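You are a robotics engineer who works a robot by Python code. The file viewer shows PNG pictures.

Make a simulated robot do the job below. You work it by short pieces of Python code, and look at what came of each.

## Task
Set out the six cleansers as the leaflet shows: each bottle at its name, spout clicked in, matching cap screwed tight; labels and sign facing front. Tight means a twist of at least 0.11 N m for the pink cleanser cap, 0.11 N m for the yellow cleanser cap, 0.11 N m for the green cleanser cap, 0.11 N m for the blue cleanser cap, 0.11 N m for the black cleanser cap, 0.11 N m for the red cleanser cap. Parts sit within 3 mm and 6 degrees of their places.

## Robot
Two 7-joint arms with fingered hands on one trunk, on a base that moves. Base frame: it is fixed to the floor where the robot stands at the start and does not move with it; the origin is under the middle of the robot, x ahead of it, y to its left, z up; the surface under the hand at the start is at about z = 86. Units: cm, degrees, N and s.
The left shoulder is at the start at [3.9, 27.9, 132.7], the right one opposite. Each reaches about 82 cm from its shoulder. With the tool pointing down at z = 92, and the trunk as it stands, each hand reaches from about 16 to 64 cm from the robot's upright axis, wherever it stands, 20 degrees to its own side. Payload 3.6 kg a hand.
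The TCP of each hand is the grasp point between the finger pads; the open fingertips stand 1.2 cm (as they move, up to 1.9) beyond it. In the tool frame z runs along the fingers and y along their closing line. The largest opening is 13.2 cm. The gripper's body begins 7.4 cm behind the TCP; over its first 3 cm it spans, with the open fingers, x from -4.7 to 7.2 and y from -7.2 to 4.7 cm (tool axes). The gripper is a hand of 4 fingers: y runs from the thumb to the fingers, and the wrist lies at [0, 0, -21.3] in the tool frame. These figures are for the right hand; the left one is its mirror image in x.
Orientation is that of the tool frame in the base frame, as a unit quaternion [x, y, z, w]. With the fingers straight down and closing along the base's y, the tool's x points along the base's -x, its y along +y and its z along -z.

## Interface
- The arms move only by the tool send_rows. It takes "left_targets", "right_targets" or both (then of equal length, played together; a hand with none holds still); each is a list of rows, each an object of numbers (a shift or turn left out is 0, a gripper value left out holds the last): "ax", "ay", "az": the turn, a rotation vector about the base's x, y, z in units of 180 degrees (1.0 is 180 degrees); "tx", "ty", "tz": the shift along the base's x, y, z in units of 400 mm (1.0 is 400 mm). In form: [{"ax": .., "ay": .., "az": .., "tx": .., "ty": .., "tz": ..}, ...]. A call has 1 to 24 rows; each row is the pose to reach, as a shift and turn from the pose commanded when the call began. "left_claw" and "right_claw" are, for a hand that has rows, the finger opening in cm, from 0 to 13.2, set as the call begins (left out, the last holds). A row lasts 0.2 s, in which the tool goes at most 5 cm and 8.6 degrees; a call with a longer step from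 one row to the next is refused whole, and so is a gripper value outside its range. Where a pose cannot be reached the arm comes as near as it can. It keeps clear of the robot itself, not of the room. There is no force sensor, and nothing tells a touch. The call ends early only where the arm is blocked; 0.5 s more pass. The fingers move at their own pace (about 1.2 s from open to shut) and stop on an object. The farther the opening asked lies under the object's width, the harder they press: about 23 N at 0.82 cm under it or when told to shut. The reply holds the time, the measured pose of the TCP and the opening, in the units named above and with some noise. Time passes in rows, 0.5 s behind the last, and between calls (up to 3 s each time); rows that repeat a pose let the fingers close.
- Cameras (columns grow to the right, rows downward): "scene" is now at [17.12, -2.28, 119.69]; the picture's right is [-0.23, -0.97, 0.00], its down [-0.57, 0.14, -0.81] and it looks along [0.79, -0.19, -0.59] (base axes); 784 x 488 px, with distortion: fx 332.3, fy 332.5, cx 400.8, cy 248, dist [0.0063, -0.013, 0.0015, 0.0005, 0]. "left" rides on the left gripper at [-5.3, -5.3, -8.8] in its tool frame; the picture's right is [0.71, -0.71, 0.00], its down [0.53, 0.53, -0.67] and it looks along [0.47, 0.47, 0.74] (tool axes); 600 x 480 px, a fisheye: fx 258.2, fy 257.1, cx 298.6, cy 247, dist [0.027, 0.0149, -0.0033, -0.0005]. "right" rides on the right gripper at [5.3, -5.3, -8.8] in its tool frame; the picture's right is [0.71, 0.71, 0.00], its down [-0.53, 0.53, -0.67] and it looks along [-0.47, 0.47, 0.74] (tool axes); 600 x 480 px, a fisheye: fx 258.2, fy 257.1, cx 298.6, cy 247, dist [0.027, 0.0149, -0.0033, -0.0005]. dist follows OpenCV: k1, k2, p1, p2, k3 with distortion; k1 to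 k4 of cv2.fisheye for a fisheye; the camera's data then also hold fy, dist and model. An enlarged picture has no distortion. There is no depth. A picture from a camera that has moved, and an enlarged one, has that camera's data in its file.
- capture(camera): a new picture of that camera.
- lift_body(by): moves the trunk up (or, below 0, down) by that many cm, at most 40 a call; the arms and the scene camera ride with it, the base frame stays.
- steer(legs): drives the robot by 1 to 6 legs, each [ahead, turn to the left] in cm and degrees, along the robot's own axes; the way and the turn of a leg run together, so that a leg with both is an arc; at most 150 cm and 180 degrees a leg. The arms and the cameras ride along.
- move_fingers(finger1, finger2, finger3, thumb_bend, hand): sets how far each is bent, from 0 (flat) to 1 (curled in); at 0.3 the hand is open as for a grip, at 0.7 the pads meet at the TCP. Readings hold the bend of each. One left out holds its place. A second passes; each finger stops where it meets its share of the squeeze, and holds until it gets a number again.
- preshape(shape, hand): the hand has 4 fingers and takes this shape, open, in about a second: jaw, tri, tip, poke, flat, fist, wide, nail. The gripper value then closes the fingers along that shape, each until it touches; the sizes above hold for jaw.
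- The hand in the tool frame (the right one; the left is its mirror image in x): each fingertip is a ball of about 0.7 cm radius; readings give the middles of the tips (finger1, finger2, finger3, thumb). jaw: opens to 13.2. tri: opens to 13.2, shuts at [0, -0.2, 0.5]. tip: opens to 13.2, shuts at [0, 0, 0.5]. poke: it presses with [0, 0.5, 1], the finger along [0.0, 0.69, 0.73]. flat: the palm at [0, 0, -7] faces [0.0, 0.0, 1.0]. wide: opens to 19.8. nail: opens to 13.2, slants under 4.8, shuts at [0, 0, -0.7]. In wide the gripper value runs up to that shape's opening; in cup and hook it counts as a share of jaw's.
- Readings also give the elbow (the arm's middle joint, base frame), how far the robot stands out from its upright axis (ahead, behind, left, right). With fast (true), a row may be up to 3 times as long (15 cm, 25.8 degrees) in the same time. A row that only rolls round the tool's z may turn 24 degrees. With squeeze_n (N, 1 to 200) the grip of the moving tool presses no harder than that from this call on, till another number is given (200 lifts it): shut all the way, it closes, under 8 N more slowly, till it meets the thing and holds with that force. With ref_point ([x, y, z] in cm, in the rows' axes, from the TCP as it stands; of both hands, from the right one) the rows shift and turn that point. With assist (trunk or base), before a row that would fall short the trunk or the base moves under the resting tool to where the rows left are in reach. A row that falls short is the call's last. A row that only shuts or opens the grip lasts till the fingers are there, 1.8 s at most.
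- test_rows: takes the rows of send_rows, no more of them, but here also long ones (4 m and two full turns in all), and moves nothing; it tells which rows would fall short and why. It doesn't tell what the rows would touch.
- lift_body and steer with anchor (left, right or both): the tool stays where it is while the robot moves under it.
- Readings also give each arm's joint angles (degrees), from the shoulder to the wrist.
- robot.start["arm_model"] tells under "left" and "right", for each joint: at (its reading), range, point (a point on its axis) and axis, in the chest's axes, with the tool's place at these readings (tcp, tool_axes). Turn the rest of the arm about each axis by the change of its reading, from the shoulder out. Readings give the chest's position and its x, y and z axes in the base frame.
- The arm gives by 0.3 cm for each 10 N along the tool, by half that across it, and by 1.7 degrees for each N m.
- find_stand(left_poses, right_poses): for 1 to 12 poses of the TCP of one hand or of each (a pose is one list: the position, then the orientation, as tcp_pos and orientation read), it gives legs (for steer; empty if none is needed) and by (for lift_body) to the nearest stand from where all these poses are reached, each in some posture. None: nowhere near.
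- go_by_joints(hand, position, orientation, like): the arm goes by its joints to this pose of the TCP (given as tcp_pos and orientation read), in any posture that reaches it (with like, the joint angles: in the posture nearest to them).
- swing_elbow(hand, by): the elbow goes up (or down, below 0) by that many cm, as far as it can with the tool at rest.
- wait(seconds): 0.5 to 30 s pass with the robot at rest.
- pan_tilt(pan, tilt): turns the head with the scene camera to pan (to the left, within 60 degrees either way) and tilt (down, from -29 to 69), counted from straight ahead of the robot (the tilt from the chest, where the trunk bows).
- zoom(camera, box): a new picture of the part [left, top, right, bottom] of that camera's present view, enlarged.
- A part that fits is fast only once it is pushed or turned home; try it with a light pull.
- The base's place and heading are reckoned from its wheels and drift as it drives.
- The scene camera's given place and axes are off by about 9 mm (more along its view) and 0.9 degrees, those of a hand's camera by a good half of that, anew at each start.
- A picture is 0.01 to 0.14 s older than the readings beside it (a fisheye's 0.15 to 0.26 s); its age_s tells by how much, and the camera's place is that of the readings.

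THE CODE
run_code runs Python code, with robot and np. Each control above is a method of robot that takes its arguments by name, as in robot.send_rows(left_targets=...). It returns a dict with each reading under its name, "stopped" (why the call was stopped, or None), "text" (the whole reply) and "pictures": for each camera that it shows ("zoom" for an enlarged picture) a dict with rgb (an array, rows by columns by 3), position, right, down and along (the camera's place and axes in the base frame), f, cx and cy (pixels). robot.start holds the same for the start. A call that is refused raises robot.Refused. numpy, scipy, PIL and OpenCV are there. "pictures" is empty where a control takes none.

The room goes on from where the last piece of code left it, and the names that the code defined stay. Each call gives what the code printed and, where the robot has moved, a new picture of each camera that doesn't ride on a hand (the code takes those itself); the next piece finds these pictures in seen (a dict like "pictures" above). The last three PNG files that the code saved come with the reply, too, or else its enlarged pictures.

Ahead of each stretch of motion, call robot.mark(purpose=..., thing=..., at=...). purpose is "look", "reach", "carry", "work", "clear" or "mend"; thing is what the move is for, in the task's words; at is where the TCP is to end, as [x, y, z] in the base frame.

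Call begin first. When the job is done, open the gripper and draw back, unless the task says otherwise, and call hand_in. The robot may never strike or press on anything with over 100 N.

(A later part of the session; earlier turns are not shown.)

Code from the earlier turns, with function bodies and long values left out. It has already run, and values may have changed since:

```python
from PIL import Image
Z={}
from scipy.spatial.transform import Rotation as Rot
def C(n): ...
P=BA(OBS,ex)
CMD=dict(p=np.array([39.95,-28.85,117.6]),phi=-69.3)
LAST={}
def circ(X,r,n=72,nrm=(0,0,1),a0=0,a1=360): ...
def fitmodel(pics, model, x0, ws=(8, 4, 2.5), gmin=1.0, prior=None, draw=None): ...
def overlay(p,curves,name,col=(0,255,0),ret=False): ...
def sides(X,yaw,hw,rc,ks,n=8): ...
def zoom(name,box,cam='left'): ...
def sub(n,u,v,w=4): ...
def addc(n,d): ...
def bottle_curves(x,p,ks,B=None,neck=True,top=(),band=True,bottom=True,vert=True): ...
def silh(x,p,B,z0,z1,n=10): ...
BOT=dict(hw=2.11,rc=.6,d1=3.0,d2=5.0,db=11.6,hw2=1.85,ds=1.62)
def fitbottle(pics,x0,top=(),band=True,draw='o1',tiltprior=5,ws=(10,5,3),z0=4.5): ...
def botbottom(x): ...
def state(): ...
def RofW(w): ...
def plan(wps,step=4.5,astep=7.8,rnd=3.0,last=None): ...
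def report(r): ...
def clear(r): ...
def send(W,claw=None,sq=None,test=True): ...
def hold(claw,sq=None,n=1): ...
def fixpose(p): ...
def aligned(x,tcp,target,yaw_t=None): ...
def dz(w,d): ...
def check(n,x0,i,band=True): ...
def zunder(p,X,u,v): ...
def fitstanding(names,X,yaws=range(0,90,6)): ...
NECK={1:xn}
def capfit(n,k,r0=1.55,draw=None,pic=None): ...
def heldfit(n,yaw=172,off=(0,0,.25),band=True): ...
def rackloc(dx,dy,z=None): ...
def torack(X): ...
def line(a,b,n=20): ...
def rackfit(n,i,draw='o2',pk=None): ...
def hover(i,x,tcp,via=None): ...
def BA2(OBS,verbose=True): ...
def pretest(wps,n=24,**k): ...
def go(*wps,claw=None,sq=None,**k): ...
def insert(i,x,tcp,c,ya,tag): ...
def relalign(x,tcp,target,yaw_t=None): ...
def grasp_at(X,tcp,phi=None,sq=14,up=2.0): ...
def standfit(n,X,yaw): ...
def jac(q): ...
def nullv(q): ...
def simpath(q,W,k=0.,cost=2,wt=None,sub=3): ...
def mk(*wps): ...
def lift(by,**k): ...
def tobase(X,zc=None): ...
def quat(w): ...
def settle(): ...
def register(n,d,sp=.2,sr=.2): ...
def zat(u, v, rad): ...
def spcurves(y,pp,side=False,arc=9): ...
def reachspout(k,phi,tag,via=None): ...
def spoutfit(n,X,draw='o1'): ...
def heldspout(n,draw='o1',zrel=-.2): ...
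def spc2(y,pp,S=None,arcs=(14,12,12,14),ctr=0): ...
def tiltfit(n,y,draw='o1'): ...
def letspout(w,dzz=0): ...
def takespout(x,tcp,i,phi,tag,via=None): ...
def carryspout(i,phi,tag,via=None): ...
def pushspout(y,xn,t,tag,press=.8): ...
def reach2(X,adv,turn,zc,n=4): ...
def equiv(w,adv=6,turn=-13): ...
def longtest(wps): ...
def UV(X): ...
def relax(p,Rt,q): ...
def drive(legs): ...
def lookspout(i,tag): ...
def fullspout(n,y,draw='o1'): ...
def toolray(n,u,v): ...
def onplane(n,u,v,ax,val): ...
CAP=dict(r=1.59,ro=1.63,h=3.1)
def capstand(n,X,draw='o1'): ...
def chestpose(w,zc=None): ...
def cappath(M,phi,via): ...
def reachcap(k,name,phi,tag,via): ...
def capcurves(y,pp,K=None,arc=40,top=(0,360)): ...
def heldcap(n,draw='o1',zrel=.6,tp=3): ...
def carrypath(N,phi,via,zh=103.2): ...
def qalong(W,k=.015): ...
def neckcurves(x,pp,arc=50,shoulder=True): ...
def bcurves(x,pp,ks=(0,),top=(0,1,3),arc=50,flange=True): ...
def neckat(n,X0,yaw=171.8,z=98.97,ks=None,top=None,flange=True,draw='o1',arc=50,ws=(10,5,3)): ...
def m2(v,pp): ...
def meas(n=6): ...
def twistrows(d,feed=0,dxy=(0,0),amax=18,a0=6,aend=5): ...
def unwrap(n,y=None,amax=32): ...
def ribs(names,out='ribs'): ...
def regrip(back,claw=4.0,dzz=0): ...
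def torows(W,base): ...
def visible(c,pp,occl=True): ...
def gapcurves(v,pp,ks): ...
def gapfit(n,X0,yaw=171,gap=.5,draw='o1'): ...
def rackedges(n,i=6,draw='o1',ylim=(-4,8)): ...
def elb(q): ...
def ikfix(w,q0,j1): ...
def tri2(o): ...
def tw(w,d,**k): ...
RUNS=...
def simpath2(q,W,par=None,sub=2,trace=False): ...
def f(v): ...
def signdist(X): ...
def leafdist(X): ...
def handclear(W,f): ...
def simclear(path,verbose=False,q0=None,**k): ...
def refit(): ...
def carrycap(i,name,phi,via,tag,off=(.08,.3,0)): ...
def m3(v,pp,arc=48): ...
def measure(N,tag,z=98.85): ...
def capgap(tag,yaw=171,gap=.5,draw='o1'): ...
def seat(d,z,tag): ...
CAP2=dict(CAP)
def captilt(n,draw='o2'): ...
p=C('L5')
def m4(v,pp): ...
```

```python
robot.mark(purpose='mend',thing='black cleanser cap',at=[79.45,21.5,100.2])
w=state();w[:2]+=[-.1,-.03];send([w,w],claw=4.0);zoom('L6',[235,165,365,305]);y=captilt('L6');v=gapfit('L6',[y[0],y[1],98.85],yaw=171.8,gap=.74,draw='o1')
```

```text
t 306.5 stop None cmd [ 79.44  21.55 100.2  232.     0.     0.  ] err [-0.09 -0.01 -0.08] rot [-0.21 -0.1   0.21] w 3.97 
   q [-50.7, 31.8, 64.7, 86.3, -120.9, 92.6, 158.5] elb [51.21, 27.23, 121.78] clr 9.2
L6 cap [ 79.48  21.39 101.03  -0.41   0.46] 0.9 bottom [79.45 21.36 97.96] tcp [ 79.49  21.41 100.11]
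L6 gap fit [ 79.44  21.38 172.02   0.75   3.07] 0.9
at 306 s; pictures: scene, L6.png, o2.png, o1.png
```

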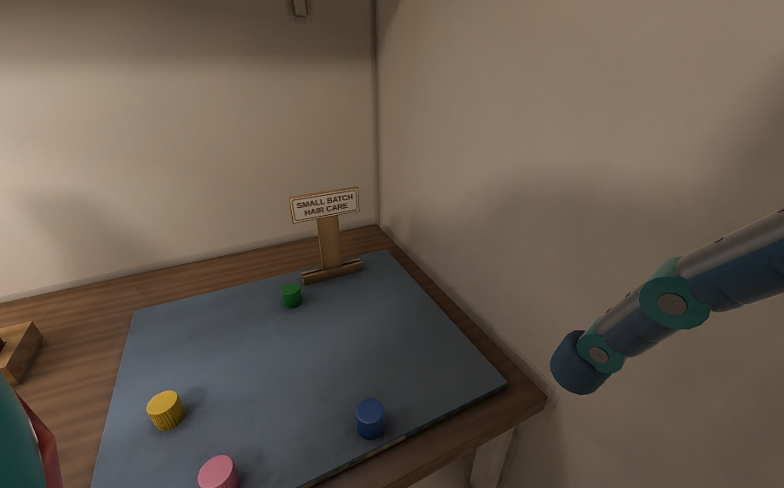

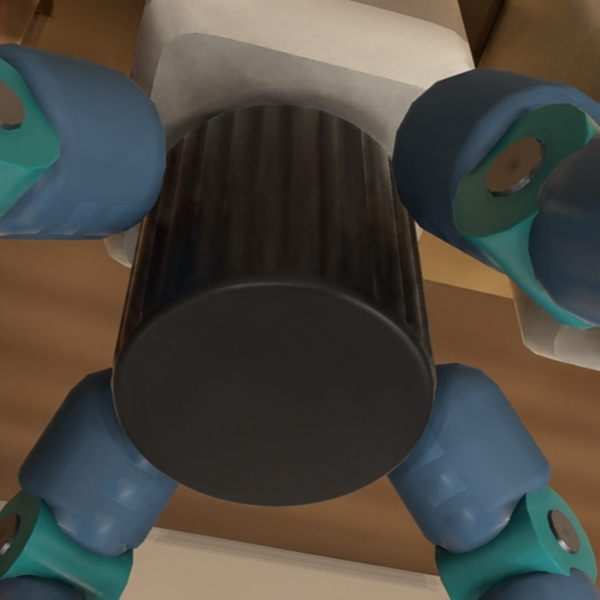

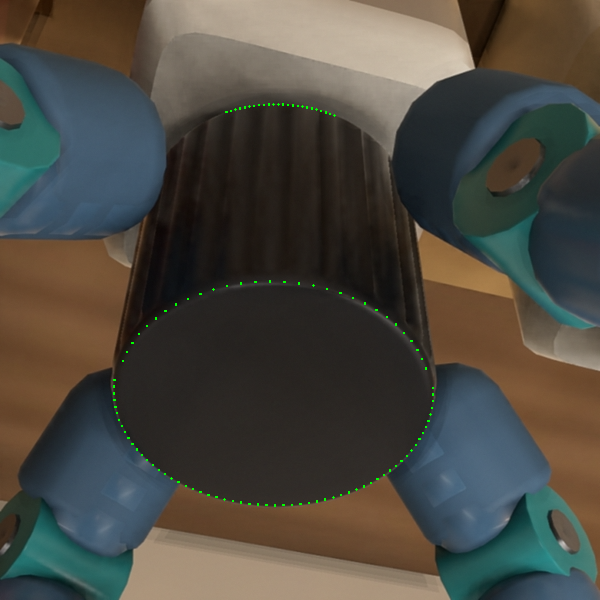

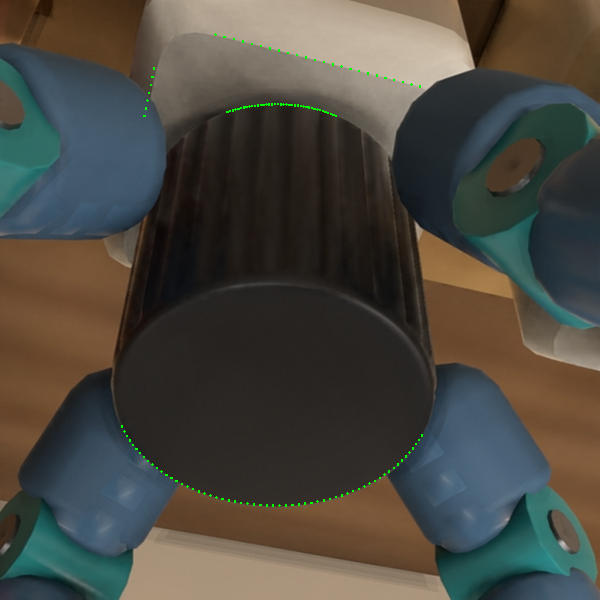

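```python
robot.mark(purpose='work',thing='black cleanser cap',at=[79.45,21.5,99.8])
def sendrec(W,**k):
    q0=LAST['r']['left_joint angles'];Wc=np.r_[[state()],W];r=send(W,**k);RUNS.append((q0,Wc,r['left_joint angles']));return r
def stroke(d,feed,pre=0,grip=False,aend=5,amax=20):
    W=twistrows(d,feed,amax=amax,aend=aend);W[:,2]-=pre;w=state()
    if grip: W=np.r_[[w],W]
    return sendrec(W,**(dict(claw=0,sq=12) if grip else {}))
def capgap(tag,yaw=171,gap=.5):
    zoom(tag,[235,165,365,305]);y=captilt(tag);return gapfit(tag,[y[0],y[1],98.85],yaw=yaw,gap=gap,draw='o1'),y,C(tag)['tcp']
stroke(-322,.28,pre=.1,grip=True);v,y,tcp=capgap('L7',yaw=169.5,gap=.45)
```

```text
t 312.1 stop None cmd [ 79.44  21.55  99.82 -90.     0.     0.  ] err [-0.01 -0.01  0.05] rot [-0.41 -0.08  0.49] w 2.71 
   q [-56.9, 35.4, 57.7, 85.5, -113.2, 84.9, -160.2] elb [51.56, 28.88, 124.64] clr 10.7
L7 cap [ 79.61  21.45 100.79   0.09   1.35] 0.86 bottom [79.54 21.45 97.71] tcp [79.55 21.48 99.77]
L7 gap fit [ 79.58  21.45 169.55   0.46   3.09] 0.95
at 312 s; pictures: scene, L7.png, o2.png, o1.png
```

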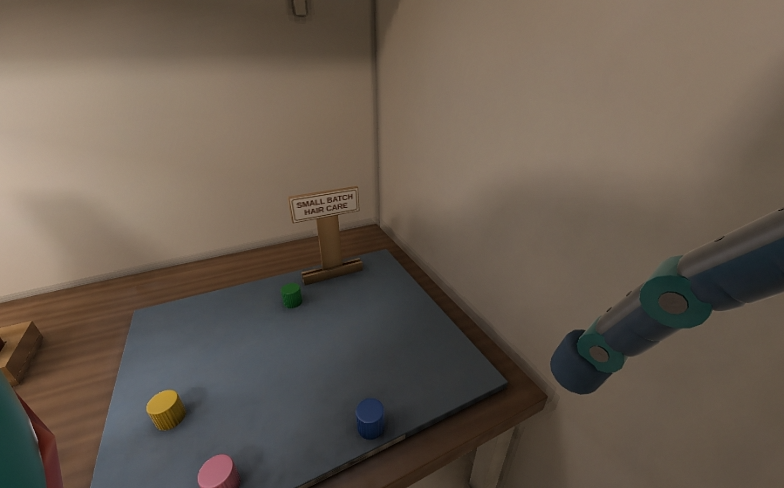

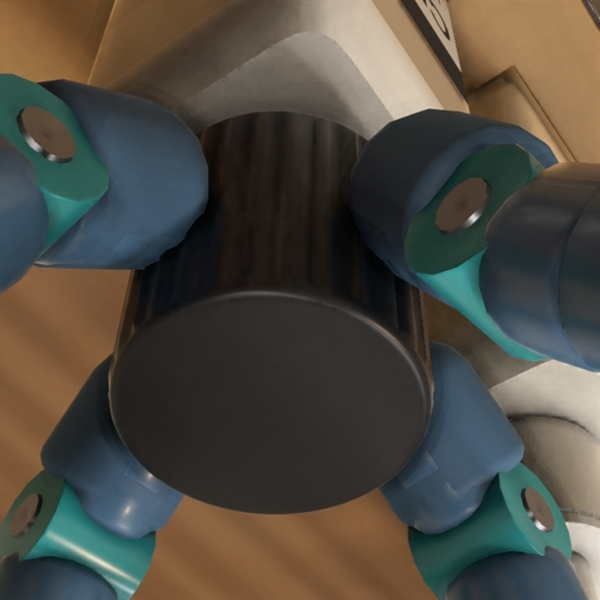

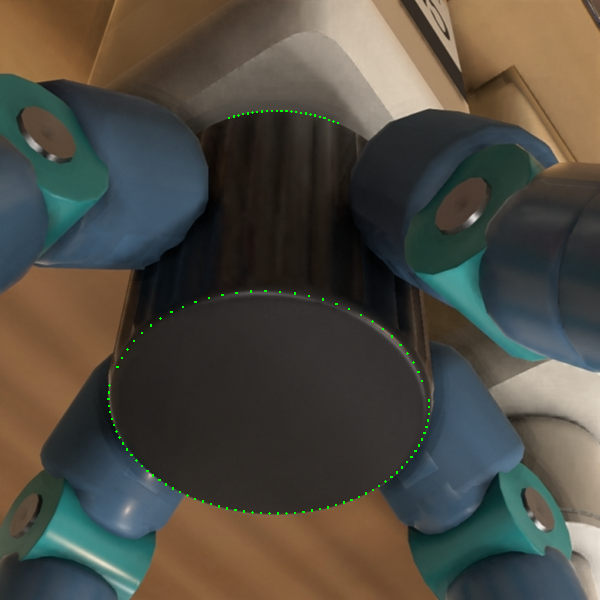

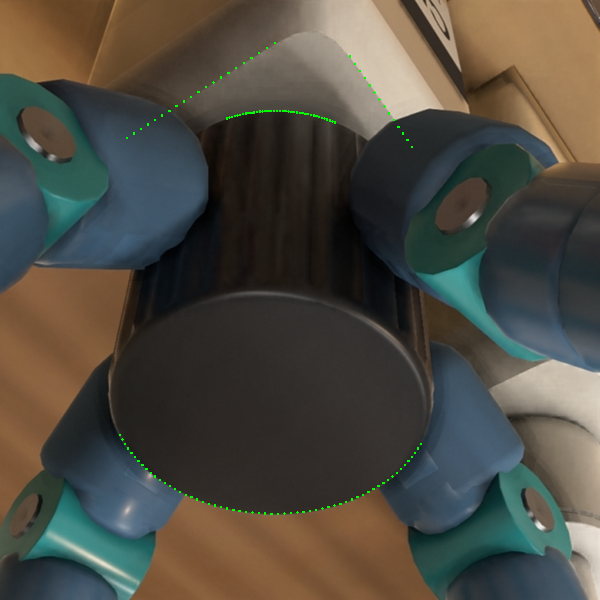

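```python
def regrip(back,claw=4.0,dzz=0):
    W=twistrows(back,-dzz,amax=23,a0=9,aend=8);W=np.r_[[state()],W]
    Q=simpath2(LAST['r']['left_joint angles'],np.r_[[state()],W],trace=True);c=min(elb(q)[1] for q in Q);print('predicted elbow clearance',round(c,1));assert c>6.3
    return sendrec(W,claw=claw)
regrip(255,dzz=.1);v,y,tcp=capgap('L8',yaw=170,gap=.46)
```

```text
predicted elbow clearance 7.7
t 316.2 stop None cmd [ 79.44  21.55  99.92 165.     0.     0.  ] err [-0.03 -0.15 -0.26] rot [-0.1   0.13  0.07] w 4.11 
   q [-42.5, 28.8, 72.8, 86.1, -130.8, 100.2, 85.6] elb [51.1, 24.42, 117.91] clr 6.8
L8 cap [ 79.45  21.3  100.68  -0.57   1.54] 0.87 bottom [79.36 21.27 97.6 ] tcp [79.47 21.29 99.78]
L8 gap fit [ 79.4   21.32 171.01   0.43   3.05] 0.9
at 316 s; pictures: scene, L8.png, o2.png, o1.png
```

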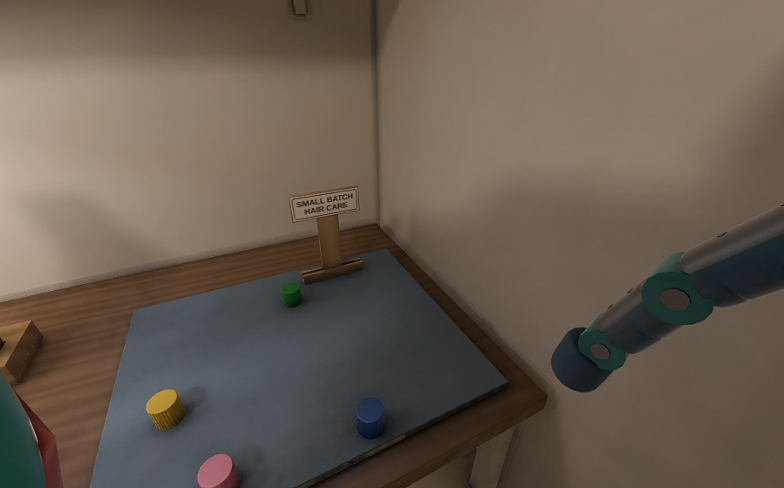

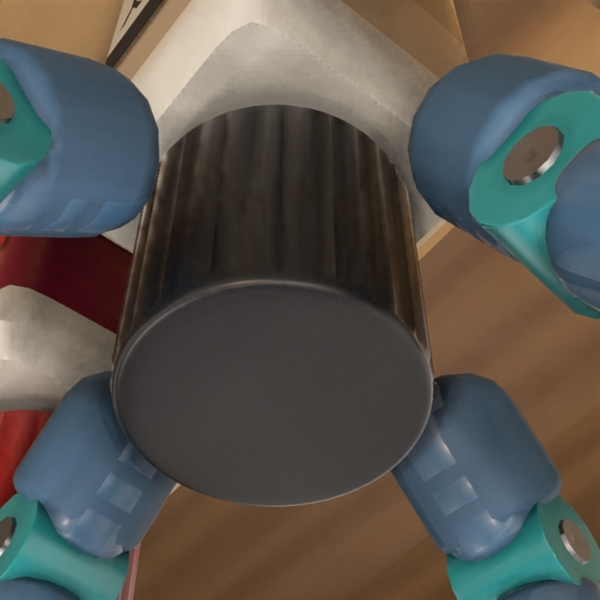

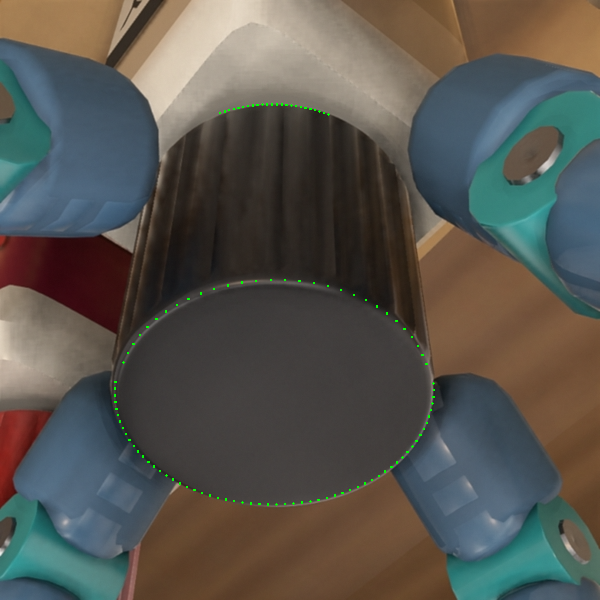

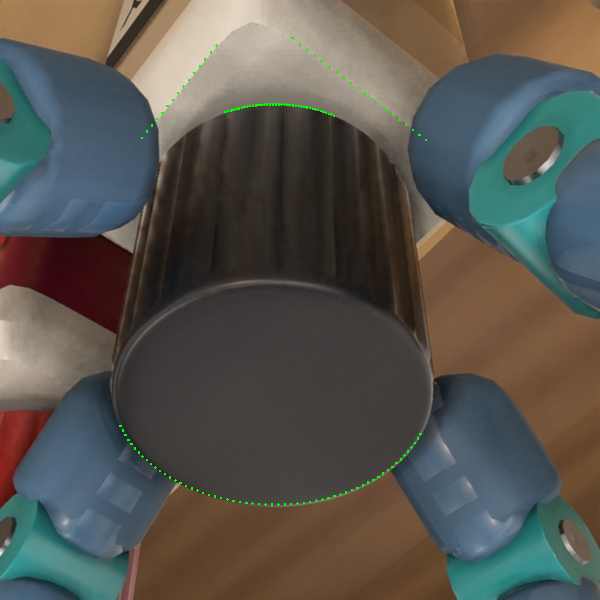

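```python
def finish(tag,d=-246,feed=.14):
    stroke(d,feed,grip=True);zoom(tag+'a',[235,165,365,305]);send(twistrows(-9,0));v,y,tcp=capgap(tag+'b',yaw=168.5,gap=.25)
    ims=[Image.fromarray(np.asarray(Z[tag+k]['rgb']).astype(np.uint8)).crop((150,60,420,330)) for k in 'ab']
    o=Image.new('RGB',(540,1080))
    for j,im in enumerate(ims):
        a=np.asarray(im).astype(float);m=a[80:180,80:190].mean();o.paste(Image.fromarray(np.clip(a*90/m,0,255).astype(np.uint8)).resize((540,540),Image.BICUBIC),(0,540*j))
    o.save('pair.png');ribs([tag+'a',tag+'b']);return v
v=finish('L9')
```

```text
t 320.3 stop None cmd [ 79.44  21.55  99.78 -81.     0.     0.  ] err [ 0.01 -0.05 -0.1 ] rot [-0.15 -0.17  0.9 ] w 2.62 
   q [-57.6, 35.7, 56.7, 85.6, -112.6, 83.9, -150.3] elb [51.55, 28.88, 125.05] clr 10.8
t 322.0 stop None cmd [ 79.44  21.55  99.78 -90.     0.     0.  ] err [-0.2   0.02 -0.08] rot [-0.16 -0.    0.97] w 2.61 
   q [-58.7, 36.4, 55.6, 85.7, -111.2, 82.8, -158.5] elb [51.42, 29.2, 125.73] clr 11.1
L9b cap [ 79.4   21.47 100.65   0.31   1.96] 0.81 bottom [79.29 21.49 97.57] tcp [79.32 21.51 99.7 ]
L9b gap fit [ 79.37  21.5  169.75   0.26   3.13] 0.96
at 322 s; pictures: scene, o1.png, pair.png, ribs.png
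```

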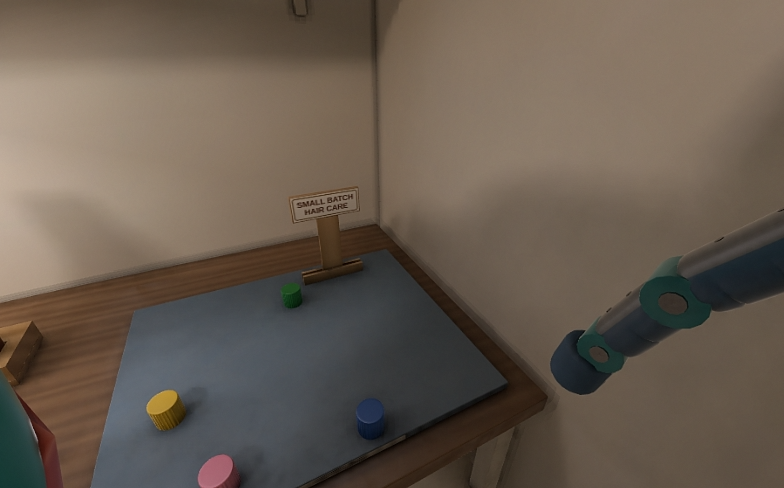

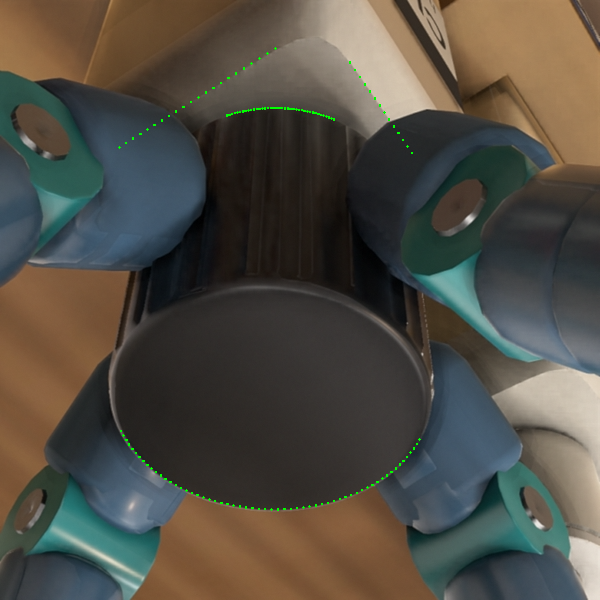

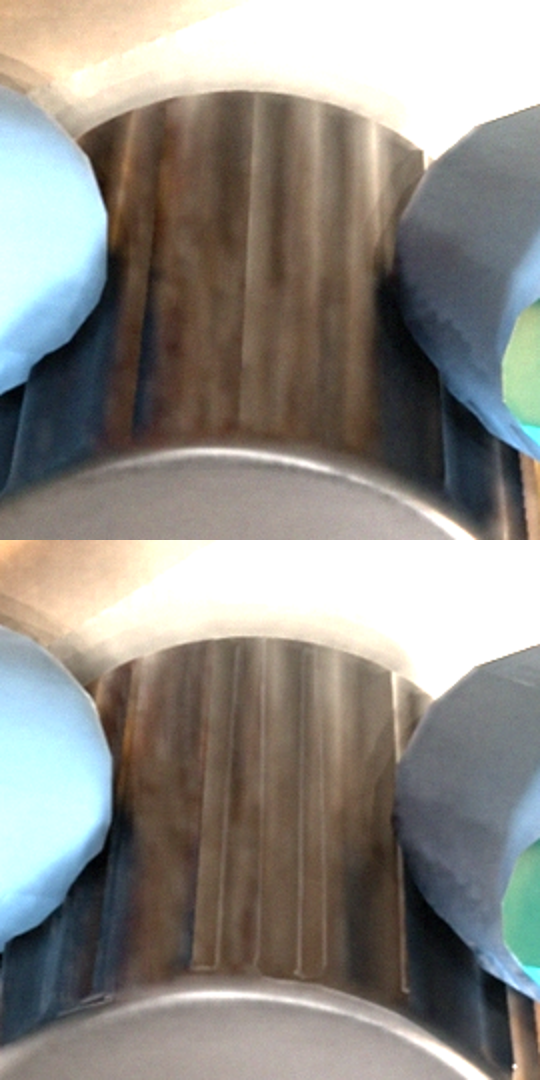

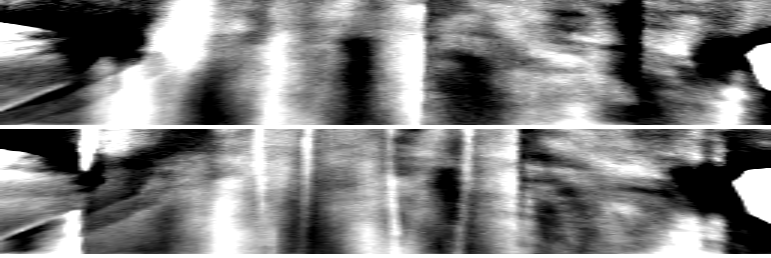

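```python
M=P['blue'];print(M)
for phi in (60,72):
  for via in ([[78,9,106,.14],[73,-2,107,.33],[57,-16,104,.64]],[[78,9,106,.14],[73,-2,107,.33],[60,-19,104,.64]]):
    path=cappath(M,phi,via);print(phi,simclear(path),pretest(path+[[M[0],M[1],89.5,phi]]))
```

```text
[ 40.95 -25.4   90.27]
60 {'n': 22, 'elb': 4.7, 'sign': 11.4, 'leaf': 7.9, 'q': [5.0, 35.0, -29.0, 121.0, -146.0, 104.0, 95.0], 'j7': 158, 'e': [56.0, -1.0, 111.0]} ('every row is in reach', 23)
60 {'n': 22, 'elb': 6.4, 'sign': 8.4, 'leaf': 7.9, 'q': [5.0, 36.0, -29.0, 121.0, -146.0, 104.0, 95.0], 'j7': 158, 'e': [56.0, -1.0, 111.0]} ('every row is in reach', 23)
72 {'n': 24, 'elb': 4.8, 'sign': 11.5, 'leaf': 7.9, 'q': [5.0, 35.0, -29.0, 121.0, -146.0, 104.0, 107.0], 'j7': 158, 'e': [56.0, -1.0, 111.0]} ('every row is in reach', 25)
72 {'n': 24, 'elb': 6.5, 'sign': 8.6, 'leaf': 7.9, 'q': [5.0, 36.0, -30.0, 121.0, -145.0, 104.0, 107.0], 'j7': 158, 'e': [56.0, -1.0, 111.0]} ('every row is in reach', 25)
at 322 s; pictures: scene
```

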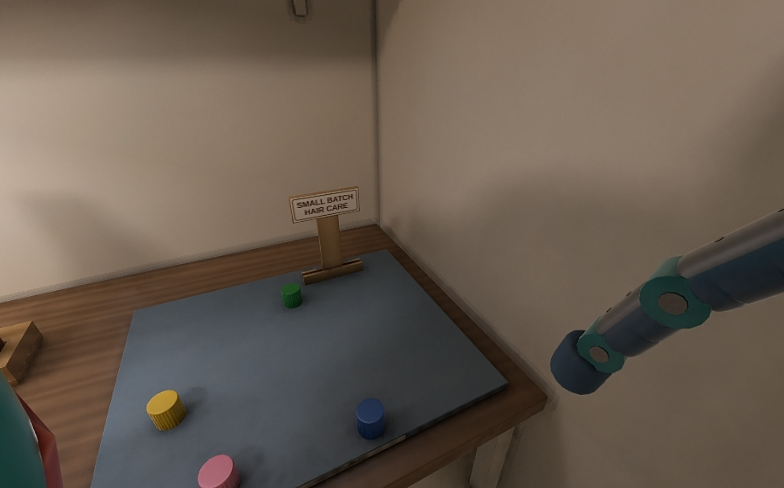

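```python
refit()
for phi in (50,):
  for via in ([[78,9,106,.14],[72,-6,107,.33],[58,-24,104,.66]],[[78,9,106,.14],[72,-6,106,.33],[57,-26,101,.66]],[[78,9,106,.12],[74,-5,106,.3],[60,-24,100,.6],[50,-27,97,.8]],[[78,9,106,.1],[74,-5,106,.22],[61,-23,101,.45],[50,-28,97,.7]],[[78,9,106,.14],[73,-4,104,.3],[62,-20,97,.6]]):
    path=cappath(M,phi,via);print(phi,simclear(path))
path=cappath(M,50,[[78,9,106,.14],[72,-6,107,.33],[58,-24,104,.66]]);simclear(path,True)
```

```text
[ 0.01  0.22 19.44  0.82  0.98] [-0.9 -1.7  0.2 -0.9  1.3  0.   1.5  0.6  0.4  0.2 -1.  -1.   1.   0.6  0.1  0.2  0.6 -0.7  1.9  1.2 -0.4 -1.3 -0.7 -1.4  1.1  0.5]
50 {'n': 22, 'elb': 8.7, 'sign': 8.3, 'leaf': 7.9, 'q': [7.0, 39.0, -32.0, 121.0, -143.0, 102.0, 88.0], 'j7': 158, 'e': [57.0, -2.0, 112.0]}
50 {'n': 22, 'elb': 6.8, 'sign': 6.7, 'leaf': 7.9, 'q': [6.0, 37.0, -30.0, 121.0, -145.0, 103.0, 86.0], 'j7': 158, 'e': [57.0, -1.0, 111.0]}
50 {'n': 22, 'elb': 6.4, 'sign': 5.1, 'leaf': 7.9, 'q': [5.0, 35.0, -29.0, 121.0, -146.0, 104.0, 85.0], 'j7': 158, 'e': [56.0, -1.0, 111.0]}
50 {'n': 24, 'elb': 7.2, 'sign': 7.0, 'leaf': 7.9, 'q': [6.0, 37.0, -30.0, 121.0, -145.0, 103.0, 86.0], 'j7': 158, 'e': [57.0, -1.0, 111.0]}
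50 {'n': 22, 'elb': 3.8, 'sign': 3.1, 'leaf': 7.9, 'q': [3.0, 32.0, -26.0, 121.0, -149.0, 106.0, 81.0], 'j7': 158, 'e': [54.0, -0.0, 110.0]}
[ 79.  22. 102. -88.] [ -59.   37.   58.   88. -111.   86. -157.] [ 52.  29. 126.] 12.4
[ 79.  20. 105. -83.] [ -60.   38.   61.   93. -111.   91. -148.] [ 52.  30. 127.] 13.9
[ 79.  15. 105. -78.] [ -56.   38.   61.   98. -113.   94. -136.] [ 53.  28. 125.] 13.4
[ 78.  11. 106. -73.] [ -52.   40.   59.  103. -114.   98. -124.] [ 54.  27. 124.] 12.8
[ 77.   7. 106. -67.] [ -49.   42.   57.  107. -115.  100. -111.] [ 55.  26. 123.] 12.2
[ 76.   3. 106. -60.] [ -46.   43.   54.  112. -115.  102.  -96.] [ 57.  24. 123.] 11.7
[ 74.  -1. 107. -53.] [ -43.   46.   49.  115. -115.  103.  -81.] [ 58.  23. 123.] 11.1
[ 72.  -5. 107. -45.] [ -39.   49.   45.  118. -115.  104.  -66.] [ 60.  21. 122.] 10.3
[ 70.  -8. 107. -38.] [ -35.   52.   39.  120. -115.  104.  -51.] [ 61.  19. 122.] 9.7
[ 68. -11. 106. -31.] [ -31.   53.   33.  122. -116.  104.  -37.] [ 62.  17. 122.] 9.2
[ 66. -14. 106. -23.] [ -26.   55.   26.  123. -117.  104.  -23.] [ 63.  14. 121.] 9.0
[ 63. -17. 105. -16.] [ -20.   57.   19.  124. -118.  104.   -9.] [ 64.  11. 121.] 8.7
[ 61. -20. 105.  -8.] [ -13.   57.   11.  124. -119.  104.    4.] [ 64.   8. 120.] 8.9
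[ 59. -23. 104.  -1.] [  -6.   56.    3.  123. -120.  105.   16.] [ 65.   5. 119.] 10.0
[ 56. -24. 103.   7.] [  -2.   55.   -3.  123. -123.  105.   28.] [ 64.   3. 118.] 10.6
[ 53. -24. 102.  14.] [  -0.   52.   -8.  125. -126.  105.   40.] [ 63.   3. 117.] 10.5
[ 50. -24. 100.  22.] [   1.   50.  -14.  127. -130.  105.   51.] [ 62.   2. 116.] 10.6
[ 47. -24.  99.  29.] [   3.   47.  -19.  128. -134.  105.   62.] [ 61.   1. 115.] 11.1
[ 44. -24.  97.  37.] [   4.   43.  -25.  127. -138.  105.   73.] [ 59.   0. 113.] 12.0
[ 42. -24.  96.  43.] [   5.   40.  -29.  125. -141.  105.   81.] [ 58.  -1. 112.] 13.0
[ 41. -25.  95.  48.] [   6.   39.  -31.  123. -143.  103.   86.] [ 57.  -1. 112.] 13.8
[ 41. -25.  94.  50.] [   7.   39.  -32.  121. -143.  102.   88.] [ 57.  -2. 112.] 14.2
at 322 s; pictures: none, as the robot has not moved
```

```python
for phi in (50,60):
  for via in ([[78,9,108,.14],[72,-6,111,.33],[58,-24,109,.62]],[[78,9,109,.14],[72,-6,113,.33],[57,-23,112,.62]],[[77,8,109,.14],[70,-8,113,.36],[55,-24,111,.64]]):
    path=cappath(M,phi,via);print(phi,simclear(path),pretest(path+[[M[0],M[1],89.5,phi]]))
```

```text
50 {'n': 22, 'elb': 11.8, 'sign': 11.6, 'leaf': 7.9, 'q': [10.0, 43.0, -37.0, 121.0, -140.0, 98.0, 93.0], 'j7': 158, 'e': [59.0, -3.0, 113.0]} ('every row is in reach', 23)
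50 {'n': 22, 'elb': 11.8, 'sign': 13.6, 'leaf': 7.9, 'q': [12.0, 45.0, -40.0, 121.0, -138.0, 96.0, 95.0], 'j7': 158, 'e': [60.0, -4.0, 114.0]} ('every row is in reach', 23)
50 {'n': 22, 'elb': 11.8, 'sign': 13.9, 'leaf': 7.9, 'q': [12.0, 45.0, -40.0, 121.0, -138.0, 96.0, 95.0], 'j7': 158, 'e': [60.0, -4.0, 114.0]} ('every row is in reach', 23)
60 {'n': 23, 'elb': 11.8, 'sign': 11.5, 'leaf': 7.9, 'q': [10.0, 43.0, -37.0, 121.0, -140.0, 98.0, 103.0], 'j7': 158, 'e': [59.0, -3.0, 113.0]} ('every row is in reach', 24)
60 {'n': 23, 'elb': 11.8, 'sign': 13.5, 'leaf': 7.9, 'q': [12.0, 45.0, -39.0, 121.0, -138.0, 96.0, 105.0], 'j7': 158, 'e': [60.0, -4.0, 114.0]} ('every row is in reach', 24)
60 {'n': 23, 'elb': 11.8, 'sign': 13.9, 'leaf': 7.9, 'q': [12.0, 45.0, -40.0, 121.0, -138.0, 96.0, 105.0], 'j7': 158, 'e': [60.0, -4.0, 114.0]} ('every row is in reach', 24)
at 322 s; pictures: scene
```

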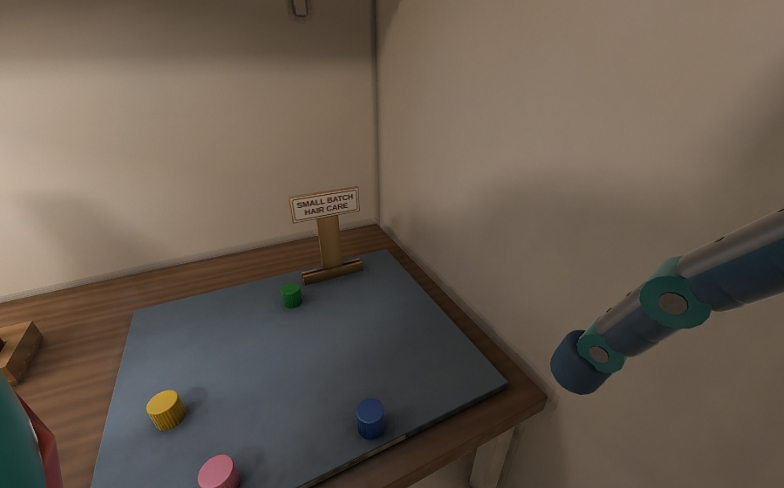

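```python
def reachcap2(k,name,phi,tag,via,claw=4.4):
    M=P[k];path=cappath(M,phi,via);s=simclear(path);t=pretest(path+[[M[0],M[1],89.5,phi]]);print(s,t);assert t[0].startswith('every') and s['elb']>9
    W=plan(path);c=CMD['p']
    if len(W)<=23:
        robot.mark(purpose='reach',thing=name+' cleanser cap',at=[float(M[0]),float(M[1]),89.7]);sendrec(np.r_[[state()],W],claw=claw)
    else:
        robot.mark(purpose='clear',thing='cleanser cap',at=[float(c[0]),float(c[1]),104.5]);hold(claw)
        robot.mark(purpose='reach',thing=name+' cleanser cap',at=[float(M[0]),float(M[1]),89.7]);go(*path)
    settle();zoom(tag,[240,125,360,245]);x,tcp=capstand(tag,M);print(pretest([[*x[:2],89.5,phi]]));return x,tcp
x,tcp=reachcap2('blue','blue',60,'M1',[[78,9,109,.14],[72,-6,113,.33],[57,-23,112,.62]])
```

```text
{'n': 23, 'elb': 11.8, 'sign': 13.5, 'leaf': 7.9, 'q': [12.0, 45.0, -39.0, 121.0, -138.0, 96.0, 105.0], 'j7': 158, 'e': [60.0, -4.0, 114.0]} ('every row is in reach', 24)
t 328.0 stop None cmd [ 40.95 -25.4   94.    60.     0.     0.  ] err [-0.19 -0.1  -0.21] rot [0.51 0.03 0.  ] w 4.42 
   q [9.7, 42.6, -36.4, 121.1, -139.7, 98.5, 102.6] elb [58.95, -3.06, 113.48] clr 15.1
settled err [-0.18 -0.1  -0.16] w 4.42
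cap [ 41.05 -25.34  90.34] 0.72 d [ 0.22  0.22 -3.47]
('every row is in reach', 3)
at 328 s; pictures: scene, M1.png, o1.png
```

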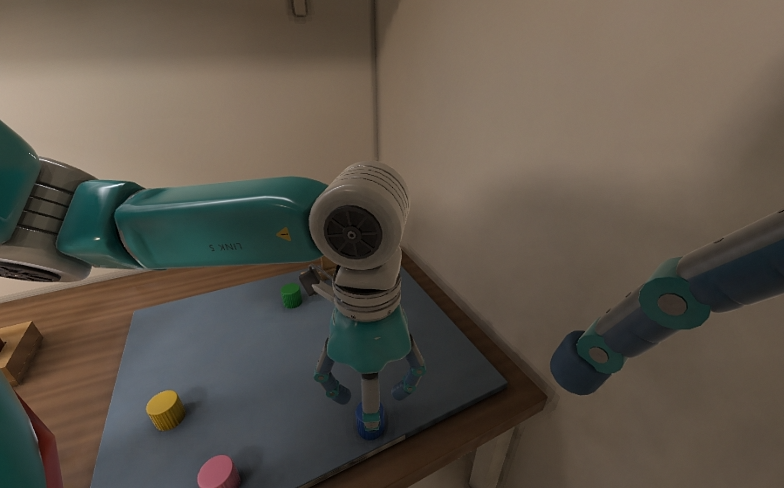

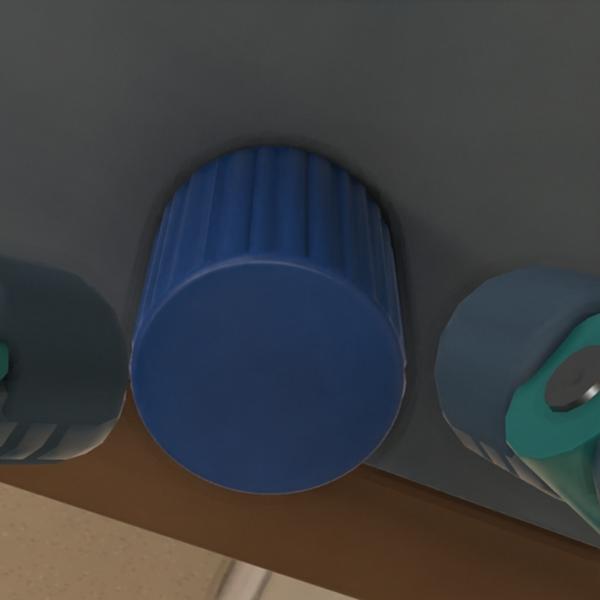

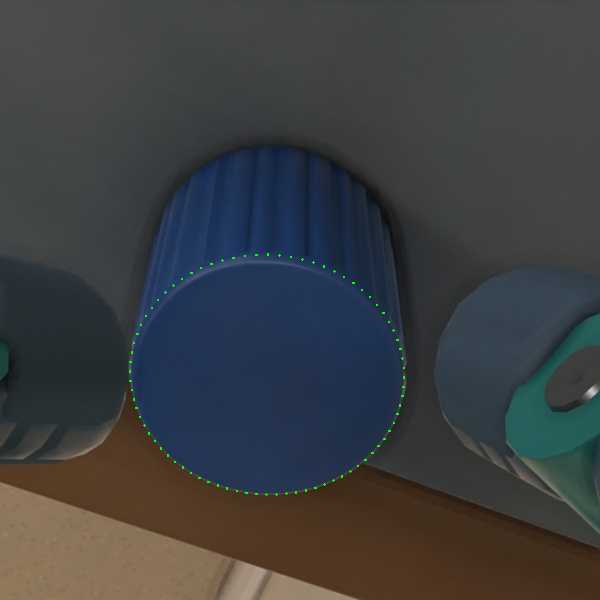

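```python
grasp_at(x-[0,0,.6],tcp,sq=12,up=2.5);zoom('M2',[235,165,365,305]);y=captilt('M2')
N=NECK[4]+[.05,.25,0]
for phi in (235,243):
  for via in ([[55,-23,110,.25],[73,-4,112,.52],[78.8,17,107.5,.8]],[[54,-23,108,.22],[72,-4,110,.5],[78.8,17,107.5,.8]]):
    path=carrypath(N,phi,via);print(phi,simclear(path),pretest(path))
```

```text
t 329.5 stop None cmd [ 41.11 -25.26  89.83  60.     0.     0.  ] err [-0.2  -0.17  0.03] rot [ 0.61  0.09 -0.16] w 4.42 
   q [8.1, 41.3, -39.0, 114.8, -143.2, 92.1, 99.9] elb [58.16, -2.16, 112.58] clr 14.3
t 330.8 stop None cmd [ 41.11 -25.26  89.83  60.     0.     0.  ] err [-0.18 -0.2   0.06] rot [ 0.41 -0.03 -0.1 ] w 2.96 
   q [8.1, 41.3, -38.9, 114.8, -143.2, 92.1, 99.9] elb [58.16, -2.16, 112.58] clr 14.3
[[-1.94, 0.0, 0.48], [0.01, 1.91, 0.57], [1.94, -0.05, 0.45], [0.01, -2.05, 0.33]]
M2 cap [ 41.04 -25.7   90.38   0.84  -0.12] 0.89 bottom [ 41.04 -25.65  87.3 ] tcp [ 40.95 -25.53  89.81]
235 {'n': 25, 'elb': 11.1, 'sign': 14.1, 'leaf': 4.8, 'q': [-52.0, 33.0, 73.0, 78.0, -122.0, 96.0, 151.0], 'j7': 151, 'e': [51.0, 28.0, 123.0]} ('every row is in reach', 25)
235 {'n': 25, 'elb': 11.1, 'sign': 14.0, 'leaf': 4.8, 'q': [-52.0, 33.0, 73.0, 78.0, -122.0, 96.0, 151.0], 'j7': 151, 'e': [51.0, 28.0, 123.0]} ('every row is in reach', 25)
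243 {'n': 26, 'elb': 11.0, 'sign': 14.1, 'leaf': 5.2, 'q': [-51.0, 33.0, 74.0, 78.0, -122.0, 97.0, 158.0], 'j7': 158, 'e': [51.0, 28.0, 123.0]} ('every row is in reach', 26)
243 {'n': 26, 'elb': 11.0, 'sign': 13.9, 'leaf': 5.2, 'q': [-51.0, 33.0, 74.0, 78.0, -122.0, 97.0, 158.0], 'j7': 158, 'e': [51.0, 28.0, 123.0]} ('every row is in reach', 26)
at 331 s; pictures: scene, M2.png, o2.png
```

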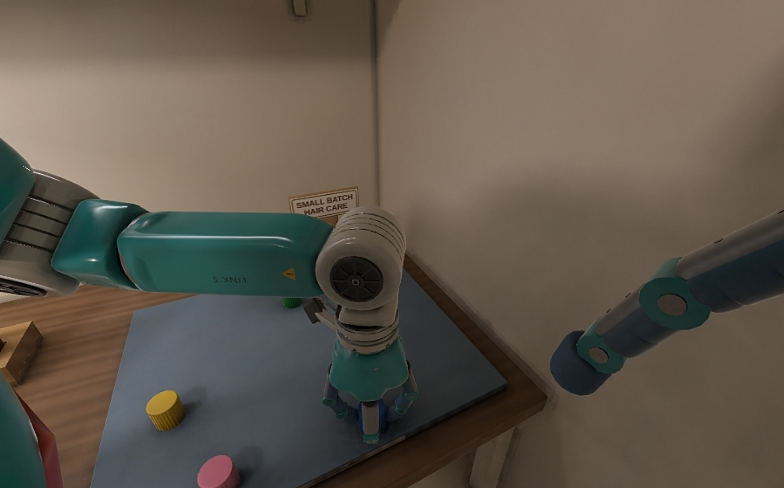

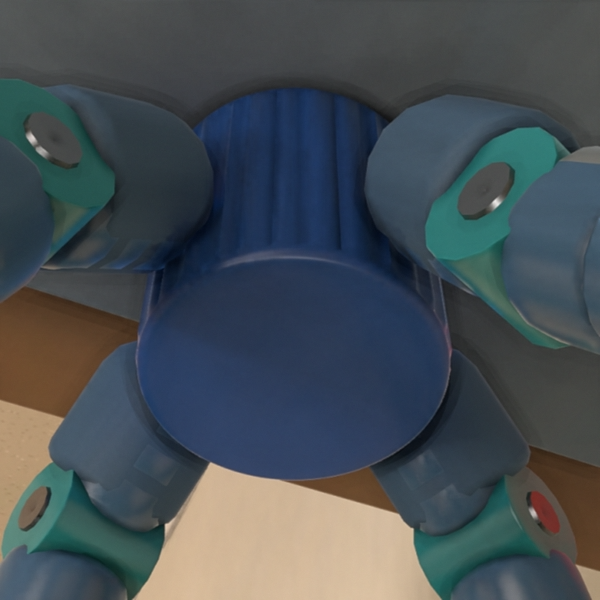

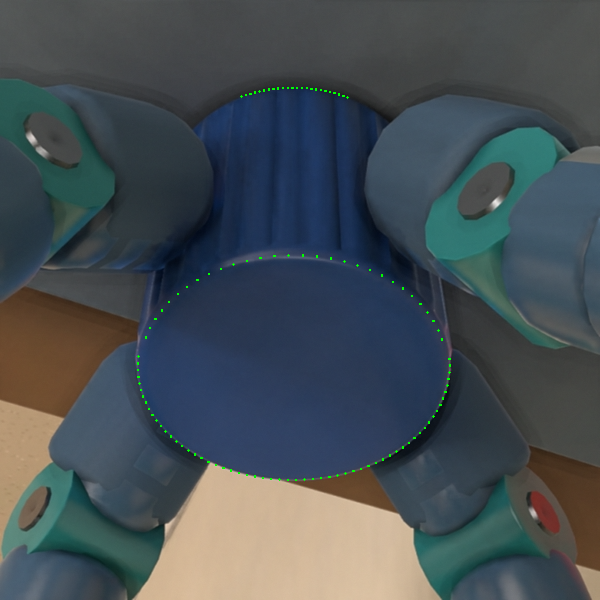

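```python
DIM=dict(hw2=1.82,d1=2.95,fz=.15)
def m5(v,pp,D=None,arc=55,flange=True):
    D=D or DIM;X=np.array(v[:3]);b=np.degrees(np.arctan2(*(pp['position']-X)[1::-1]));yaw=v[3]
    cs=[circ(X-[0,0,BOT['ds']],1.2,60,a0=b-arc,a1=b+arc)]
    if flange: cs.append(circ(X+[0,0,D['fz']],1.145,40,a0=b-45,a1=b+45))
    cs+=sides(X-[0,0,D['d1']],yaw,BOT['hw'],.6,[0],n=14)+sides(X-[0,0,BOT['ds']],yaw,D['hw2'],.6,[0],n=14)
    s=sides(X-[0,0,BOT['ds']],yaw,D['hw2'],.6,[1,3],n=30)
    cs+=[c[np.argsort(np.linalg.norm(c-pp['position'],axis=1))[:12]] for c in s]
    return cs
for n,x0,dr in (('K5',[78.6,15.3],'o1'),('L3b',[79.48,21.4],'o2')):
  for fz in (.1,.3):
    v,i=fitmodel([C(n)],lambda v,pp:m5([v[0],v[1],98.85,v[2]],pp,dict(hw2=v[3],d1=v[4],fz=v[5])),x0+[172,1.82,2.93,fz],ws=(6,4,3),gmin=.3,draw=dr);print(n,v,i)
```

```text
K5 [ 78.59  15.3  172.04   1.8    2.8    0.19] 0.87
K5 [ 78.59  15.3  172.08   1.8    2.8    0.35] 0.83
L3b [ 79.46  21.41 172.55   1.8    2.79   0.18] 0.86
L3b [ 79.46  21.41 172.75   1.8    2.79   0.34] 0.88
at 331 s; pictures: o1.png, o2.png
```

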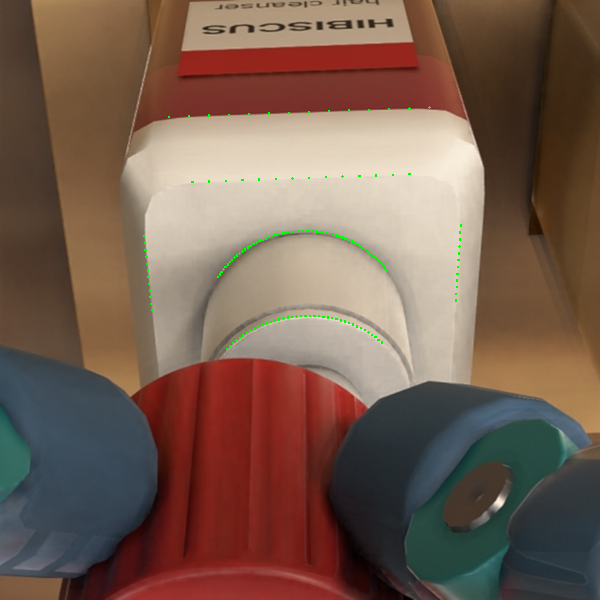

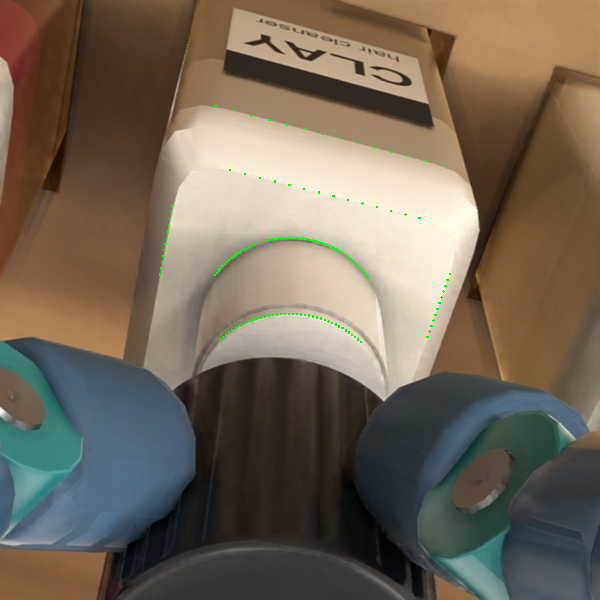

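```python
DIM.update(hw2=1.8,d1=2.8,fz=.345)
def measure(N,tag,z=98.85):
    zoom(tag+'a',[235,165,365,305]);y=captilt(tag+'a');zoom(tag+'b',[240,125,360,230]);p=C(tag+'b');best=None
    for dx in (-.3,-.15,0,.15,.3):
      for dy in (-.3,0,.3):
        v,i=fitmodel([p],lambda v,pp:m5([v[0],v[1],z,v[2]],pp),[N[0]+dx,N[1]+dy,171.8],ws=(10,5,3),gmin=.3,prior=[9,9,3])
        if best is None or i>best[1]: best=(v,i)
    v,i=best;overlay(p,m5([v[0],v[1],z,v[2]],p),'o1');v2,i2=fitmodel([p],m5,[v[0],v[1],z,v[2]],ws=(5,3),gmin=.3)
    bot=y[:3]+Rot.from_rotvec(np.radians([y[3],y[4],0])).apply([0,0,-2.6])
    print('neck',v,i,'free z',v2,i2,'neck-cap',v[:2]-bot[:2]);return np.r_[v[:2],z],y,p['tcp'],v[:2]-bot[:2]
def carrycap(i,name,phi,via,tag,off=(.05,.25,0)):
    N=NECK[i]+off;path=carrypath(N,phi,via,zh=103.3);s=simclear(path);t=pretest(path);print(s,t);assert t[0].startswith('every') and s['elb']>8.5 and s['j7']<170
    robot.mark(purpose='carry',thing=name+' cleanser cap',at=[float(N[0]),float(N[1]),100.3])
    go(*path);settle();return measure(N,tag)
Xn,y,tcp,d=carrycap(4,'blue',243,[[55,-23,110,.25],[73,-4,112,.52],[78.8,17,107.5,.8]],'M3')
```

```text
{'n': 26, 'elb': 11.1, 'sign': 14.1, 'leaf': 5.2, 'q': [-51.0, 33.0, 74.0, 78.0, -122.0, 97.0, 159.0], 'j7': 159, 'e': [51.0, 28.0, 123.0]} ('every row is in reach', 26)
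t 336.1 stop None cmd [ 80.34  27.47 103.3  243.     0.     0.  ] err [-0.07 -0.08  0.24] rot [-0.17 -0.38  0.09] w 2.95 
   q [-54.8, 33.8, 71.1, 79.2, -117.7, 94.0, 160.4] elb [51.33, 28.71, 124.33] clr 12.1
settled err [-0.06 -0.09  0.28] w 2.95
M3a cap [ 80.29  27.45 104.16  -0.33  -0.5 ] 0.94 bottom [ 80.32  27.43 101.08] tcp [ 80.38  27.28 103.54]
neck [ 80.28  27.56 171.94] 0.85 free z [ 80.29  27.57  98.83 171.92] 0.87 neck-cap [-0.03  0.13]
at 337 s; pictures: scene, o2.png, M3b.png, o1.png
```

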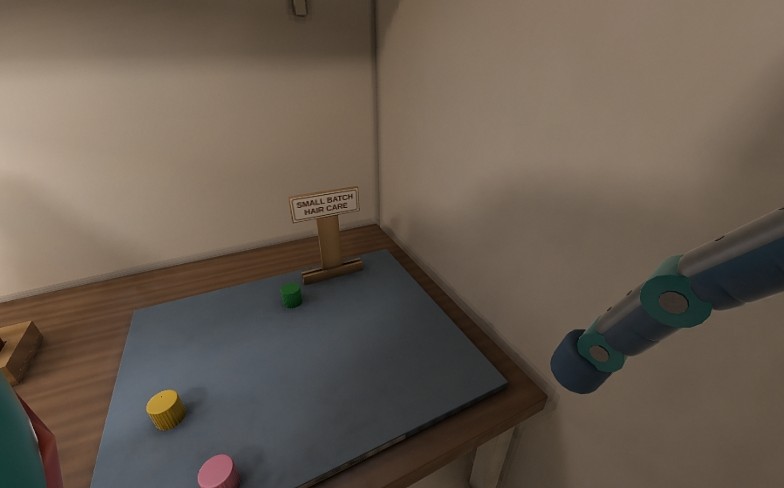

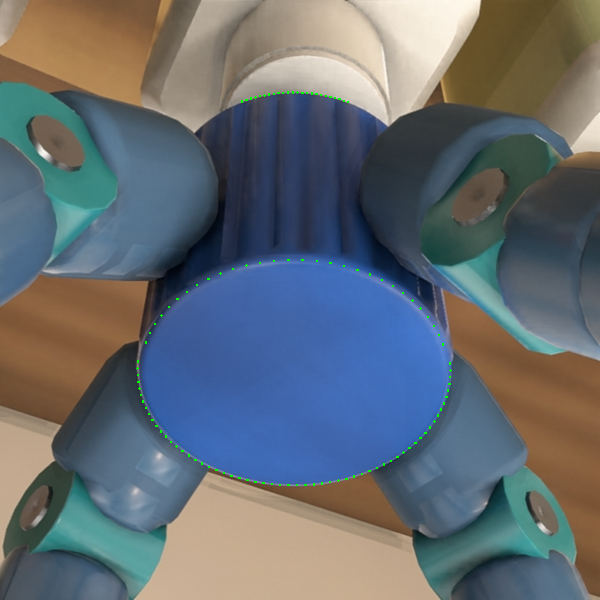

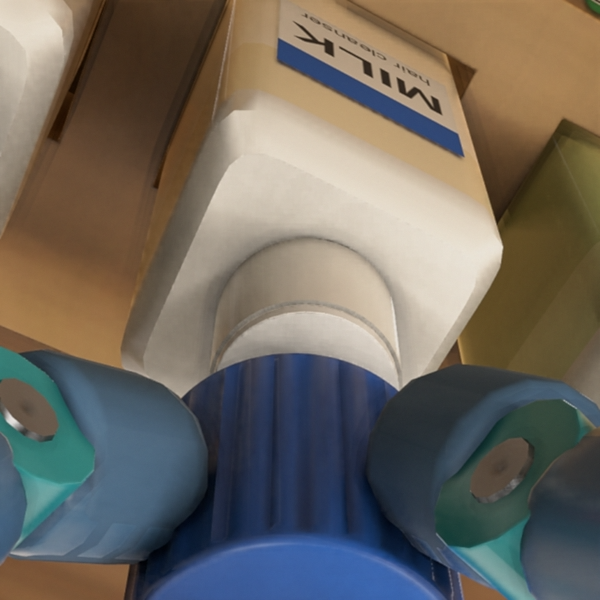

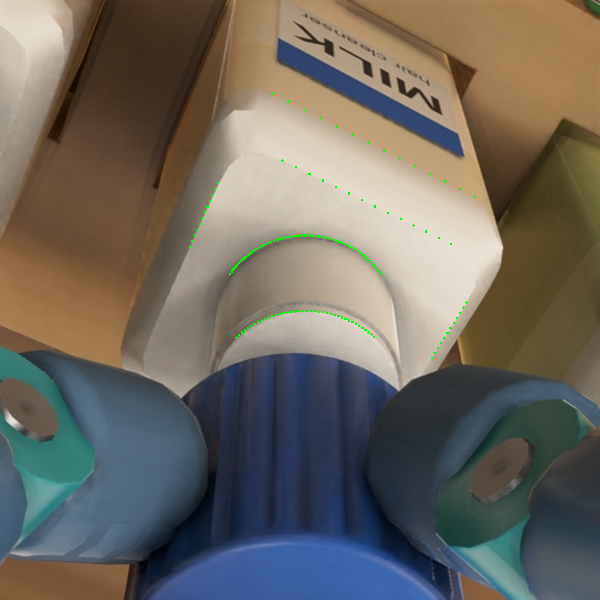

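```python
v,y,tcp=seat(d,100.27,'M4')if False else (None,None,None)
def seat(d,z,tag):
    w=state();w[:2]+=d;w1=w.copy();w1[2]-=.4;w2=w.copy();w2[2]=101.4;w[2]=z
    go(w1,w2,w,last=.15,rnd=.3,step=2.5);return capgap(tag,yaw=171.8,gap=.74)
v,y,tcp=seat(d,100.27,'M4')
```

```text
t 337.9 stop None cmd [ 80.31  27.6  100.27 243.     0.     0.  ] err [-0.02 -0.15  0.23] rot [-0.08 -0.32 -0.17] w 2.92 
   q [-50.3, 32.2, 71.4, 75.7, -122.8, 92.6, 157.0] elb [51.11, 27.16, 121.89] clr 9.4
M4 cap [ 80.34  27.62 101.06  -0.03   0.3 ] 0.96 bottom [80.32 27.61 97.98] tcp [ 80.39  27.46 100.44]
M4 gap fit [ 80.34  27.62 171.28   0.73   3.1 ] 0.96
at 338 s; pictures: scene, M4.png, o2.png, o1.png
```

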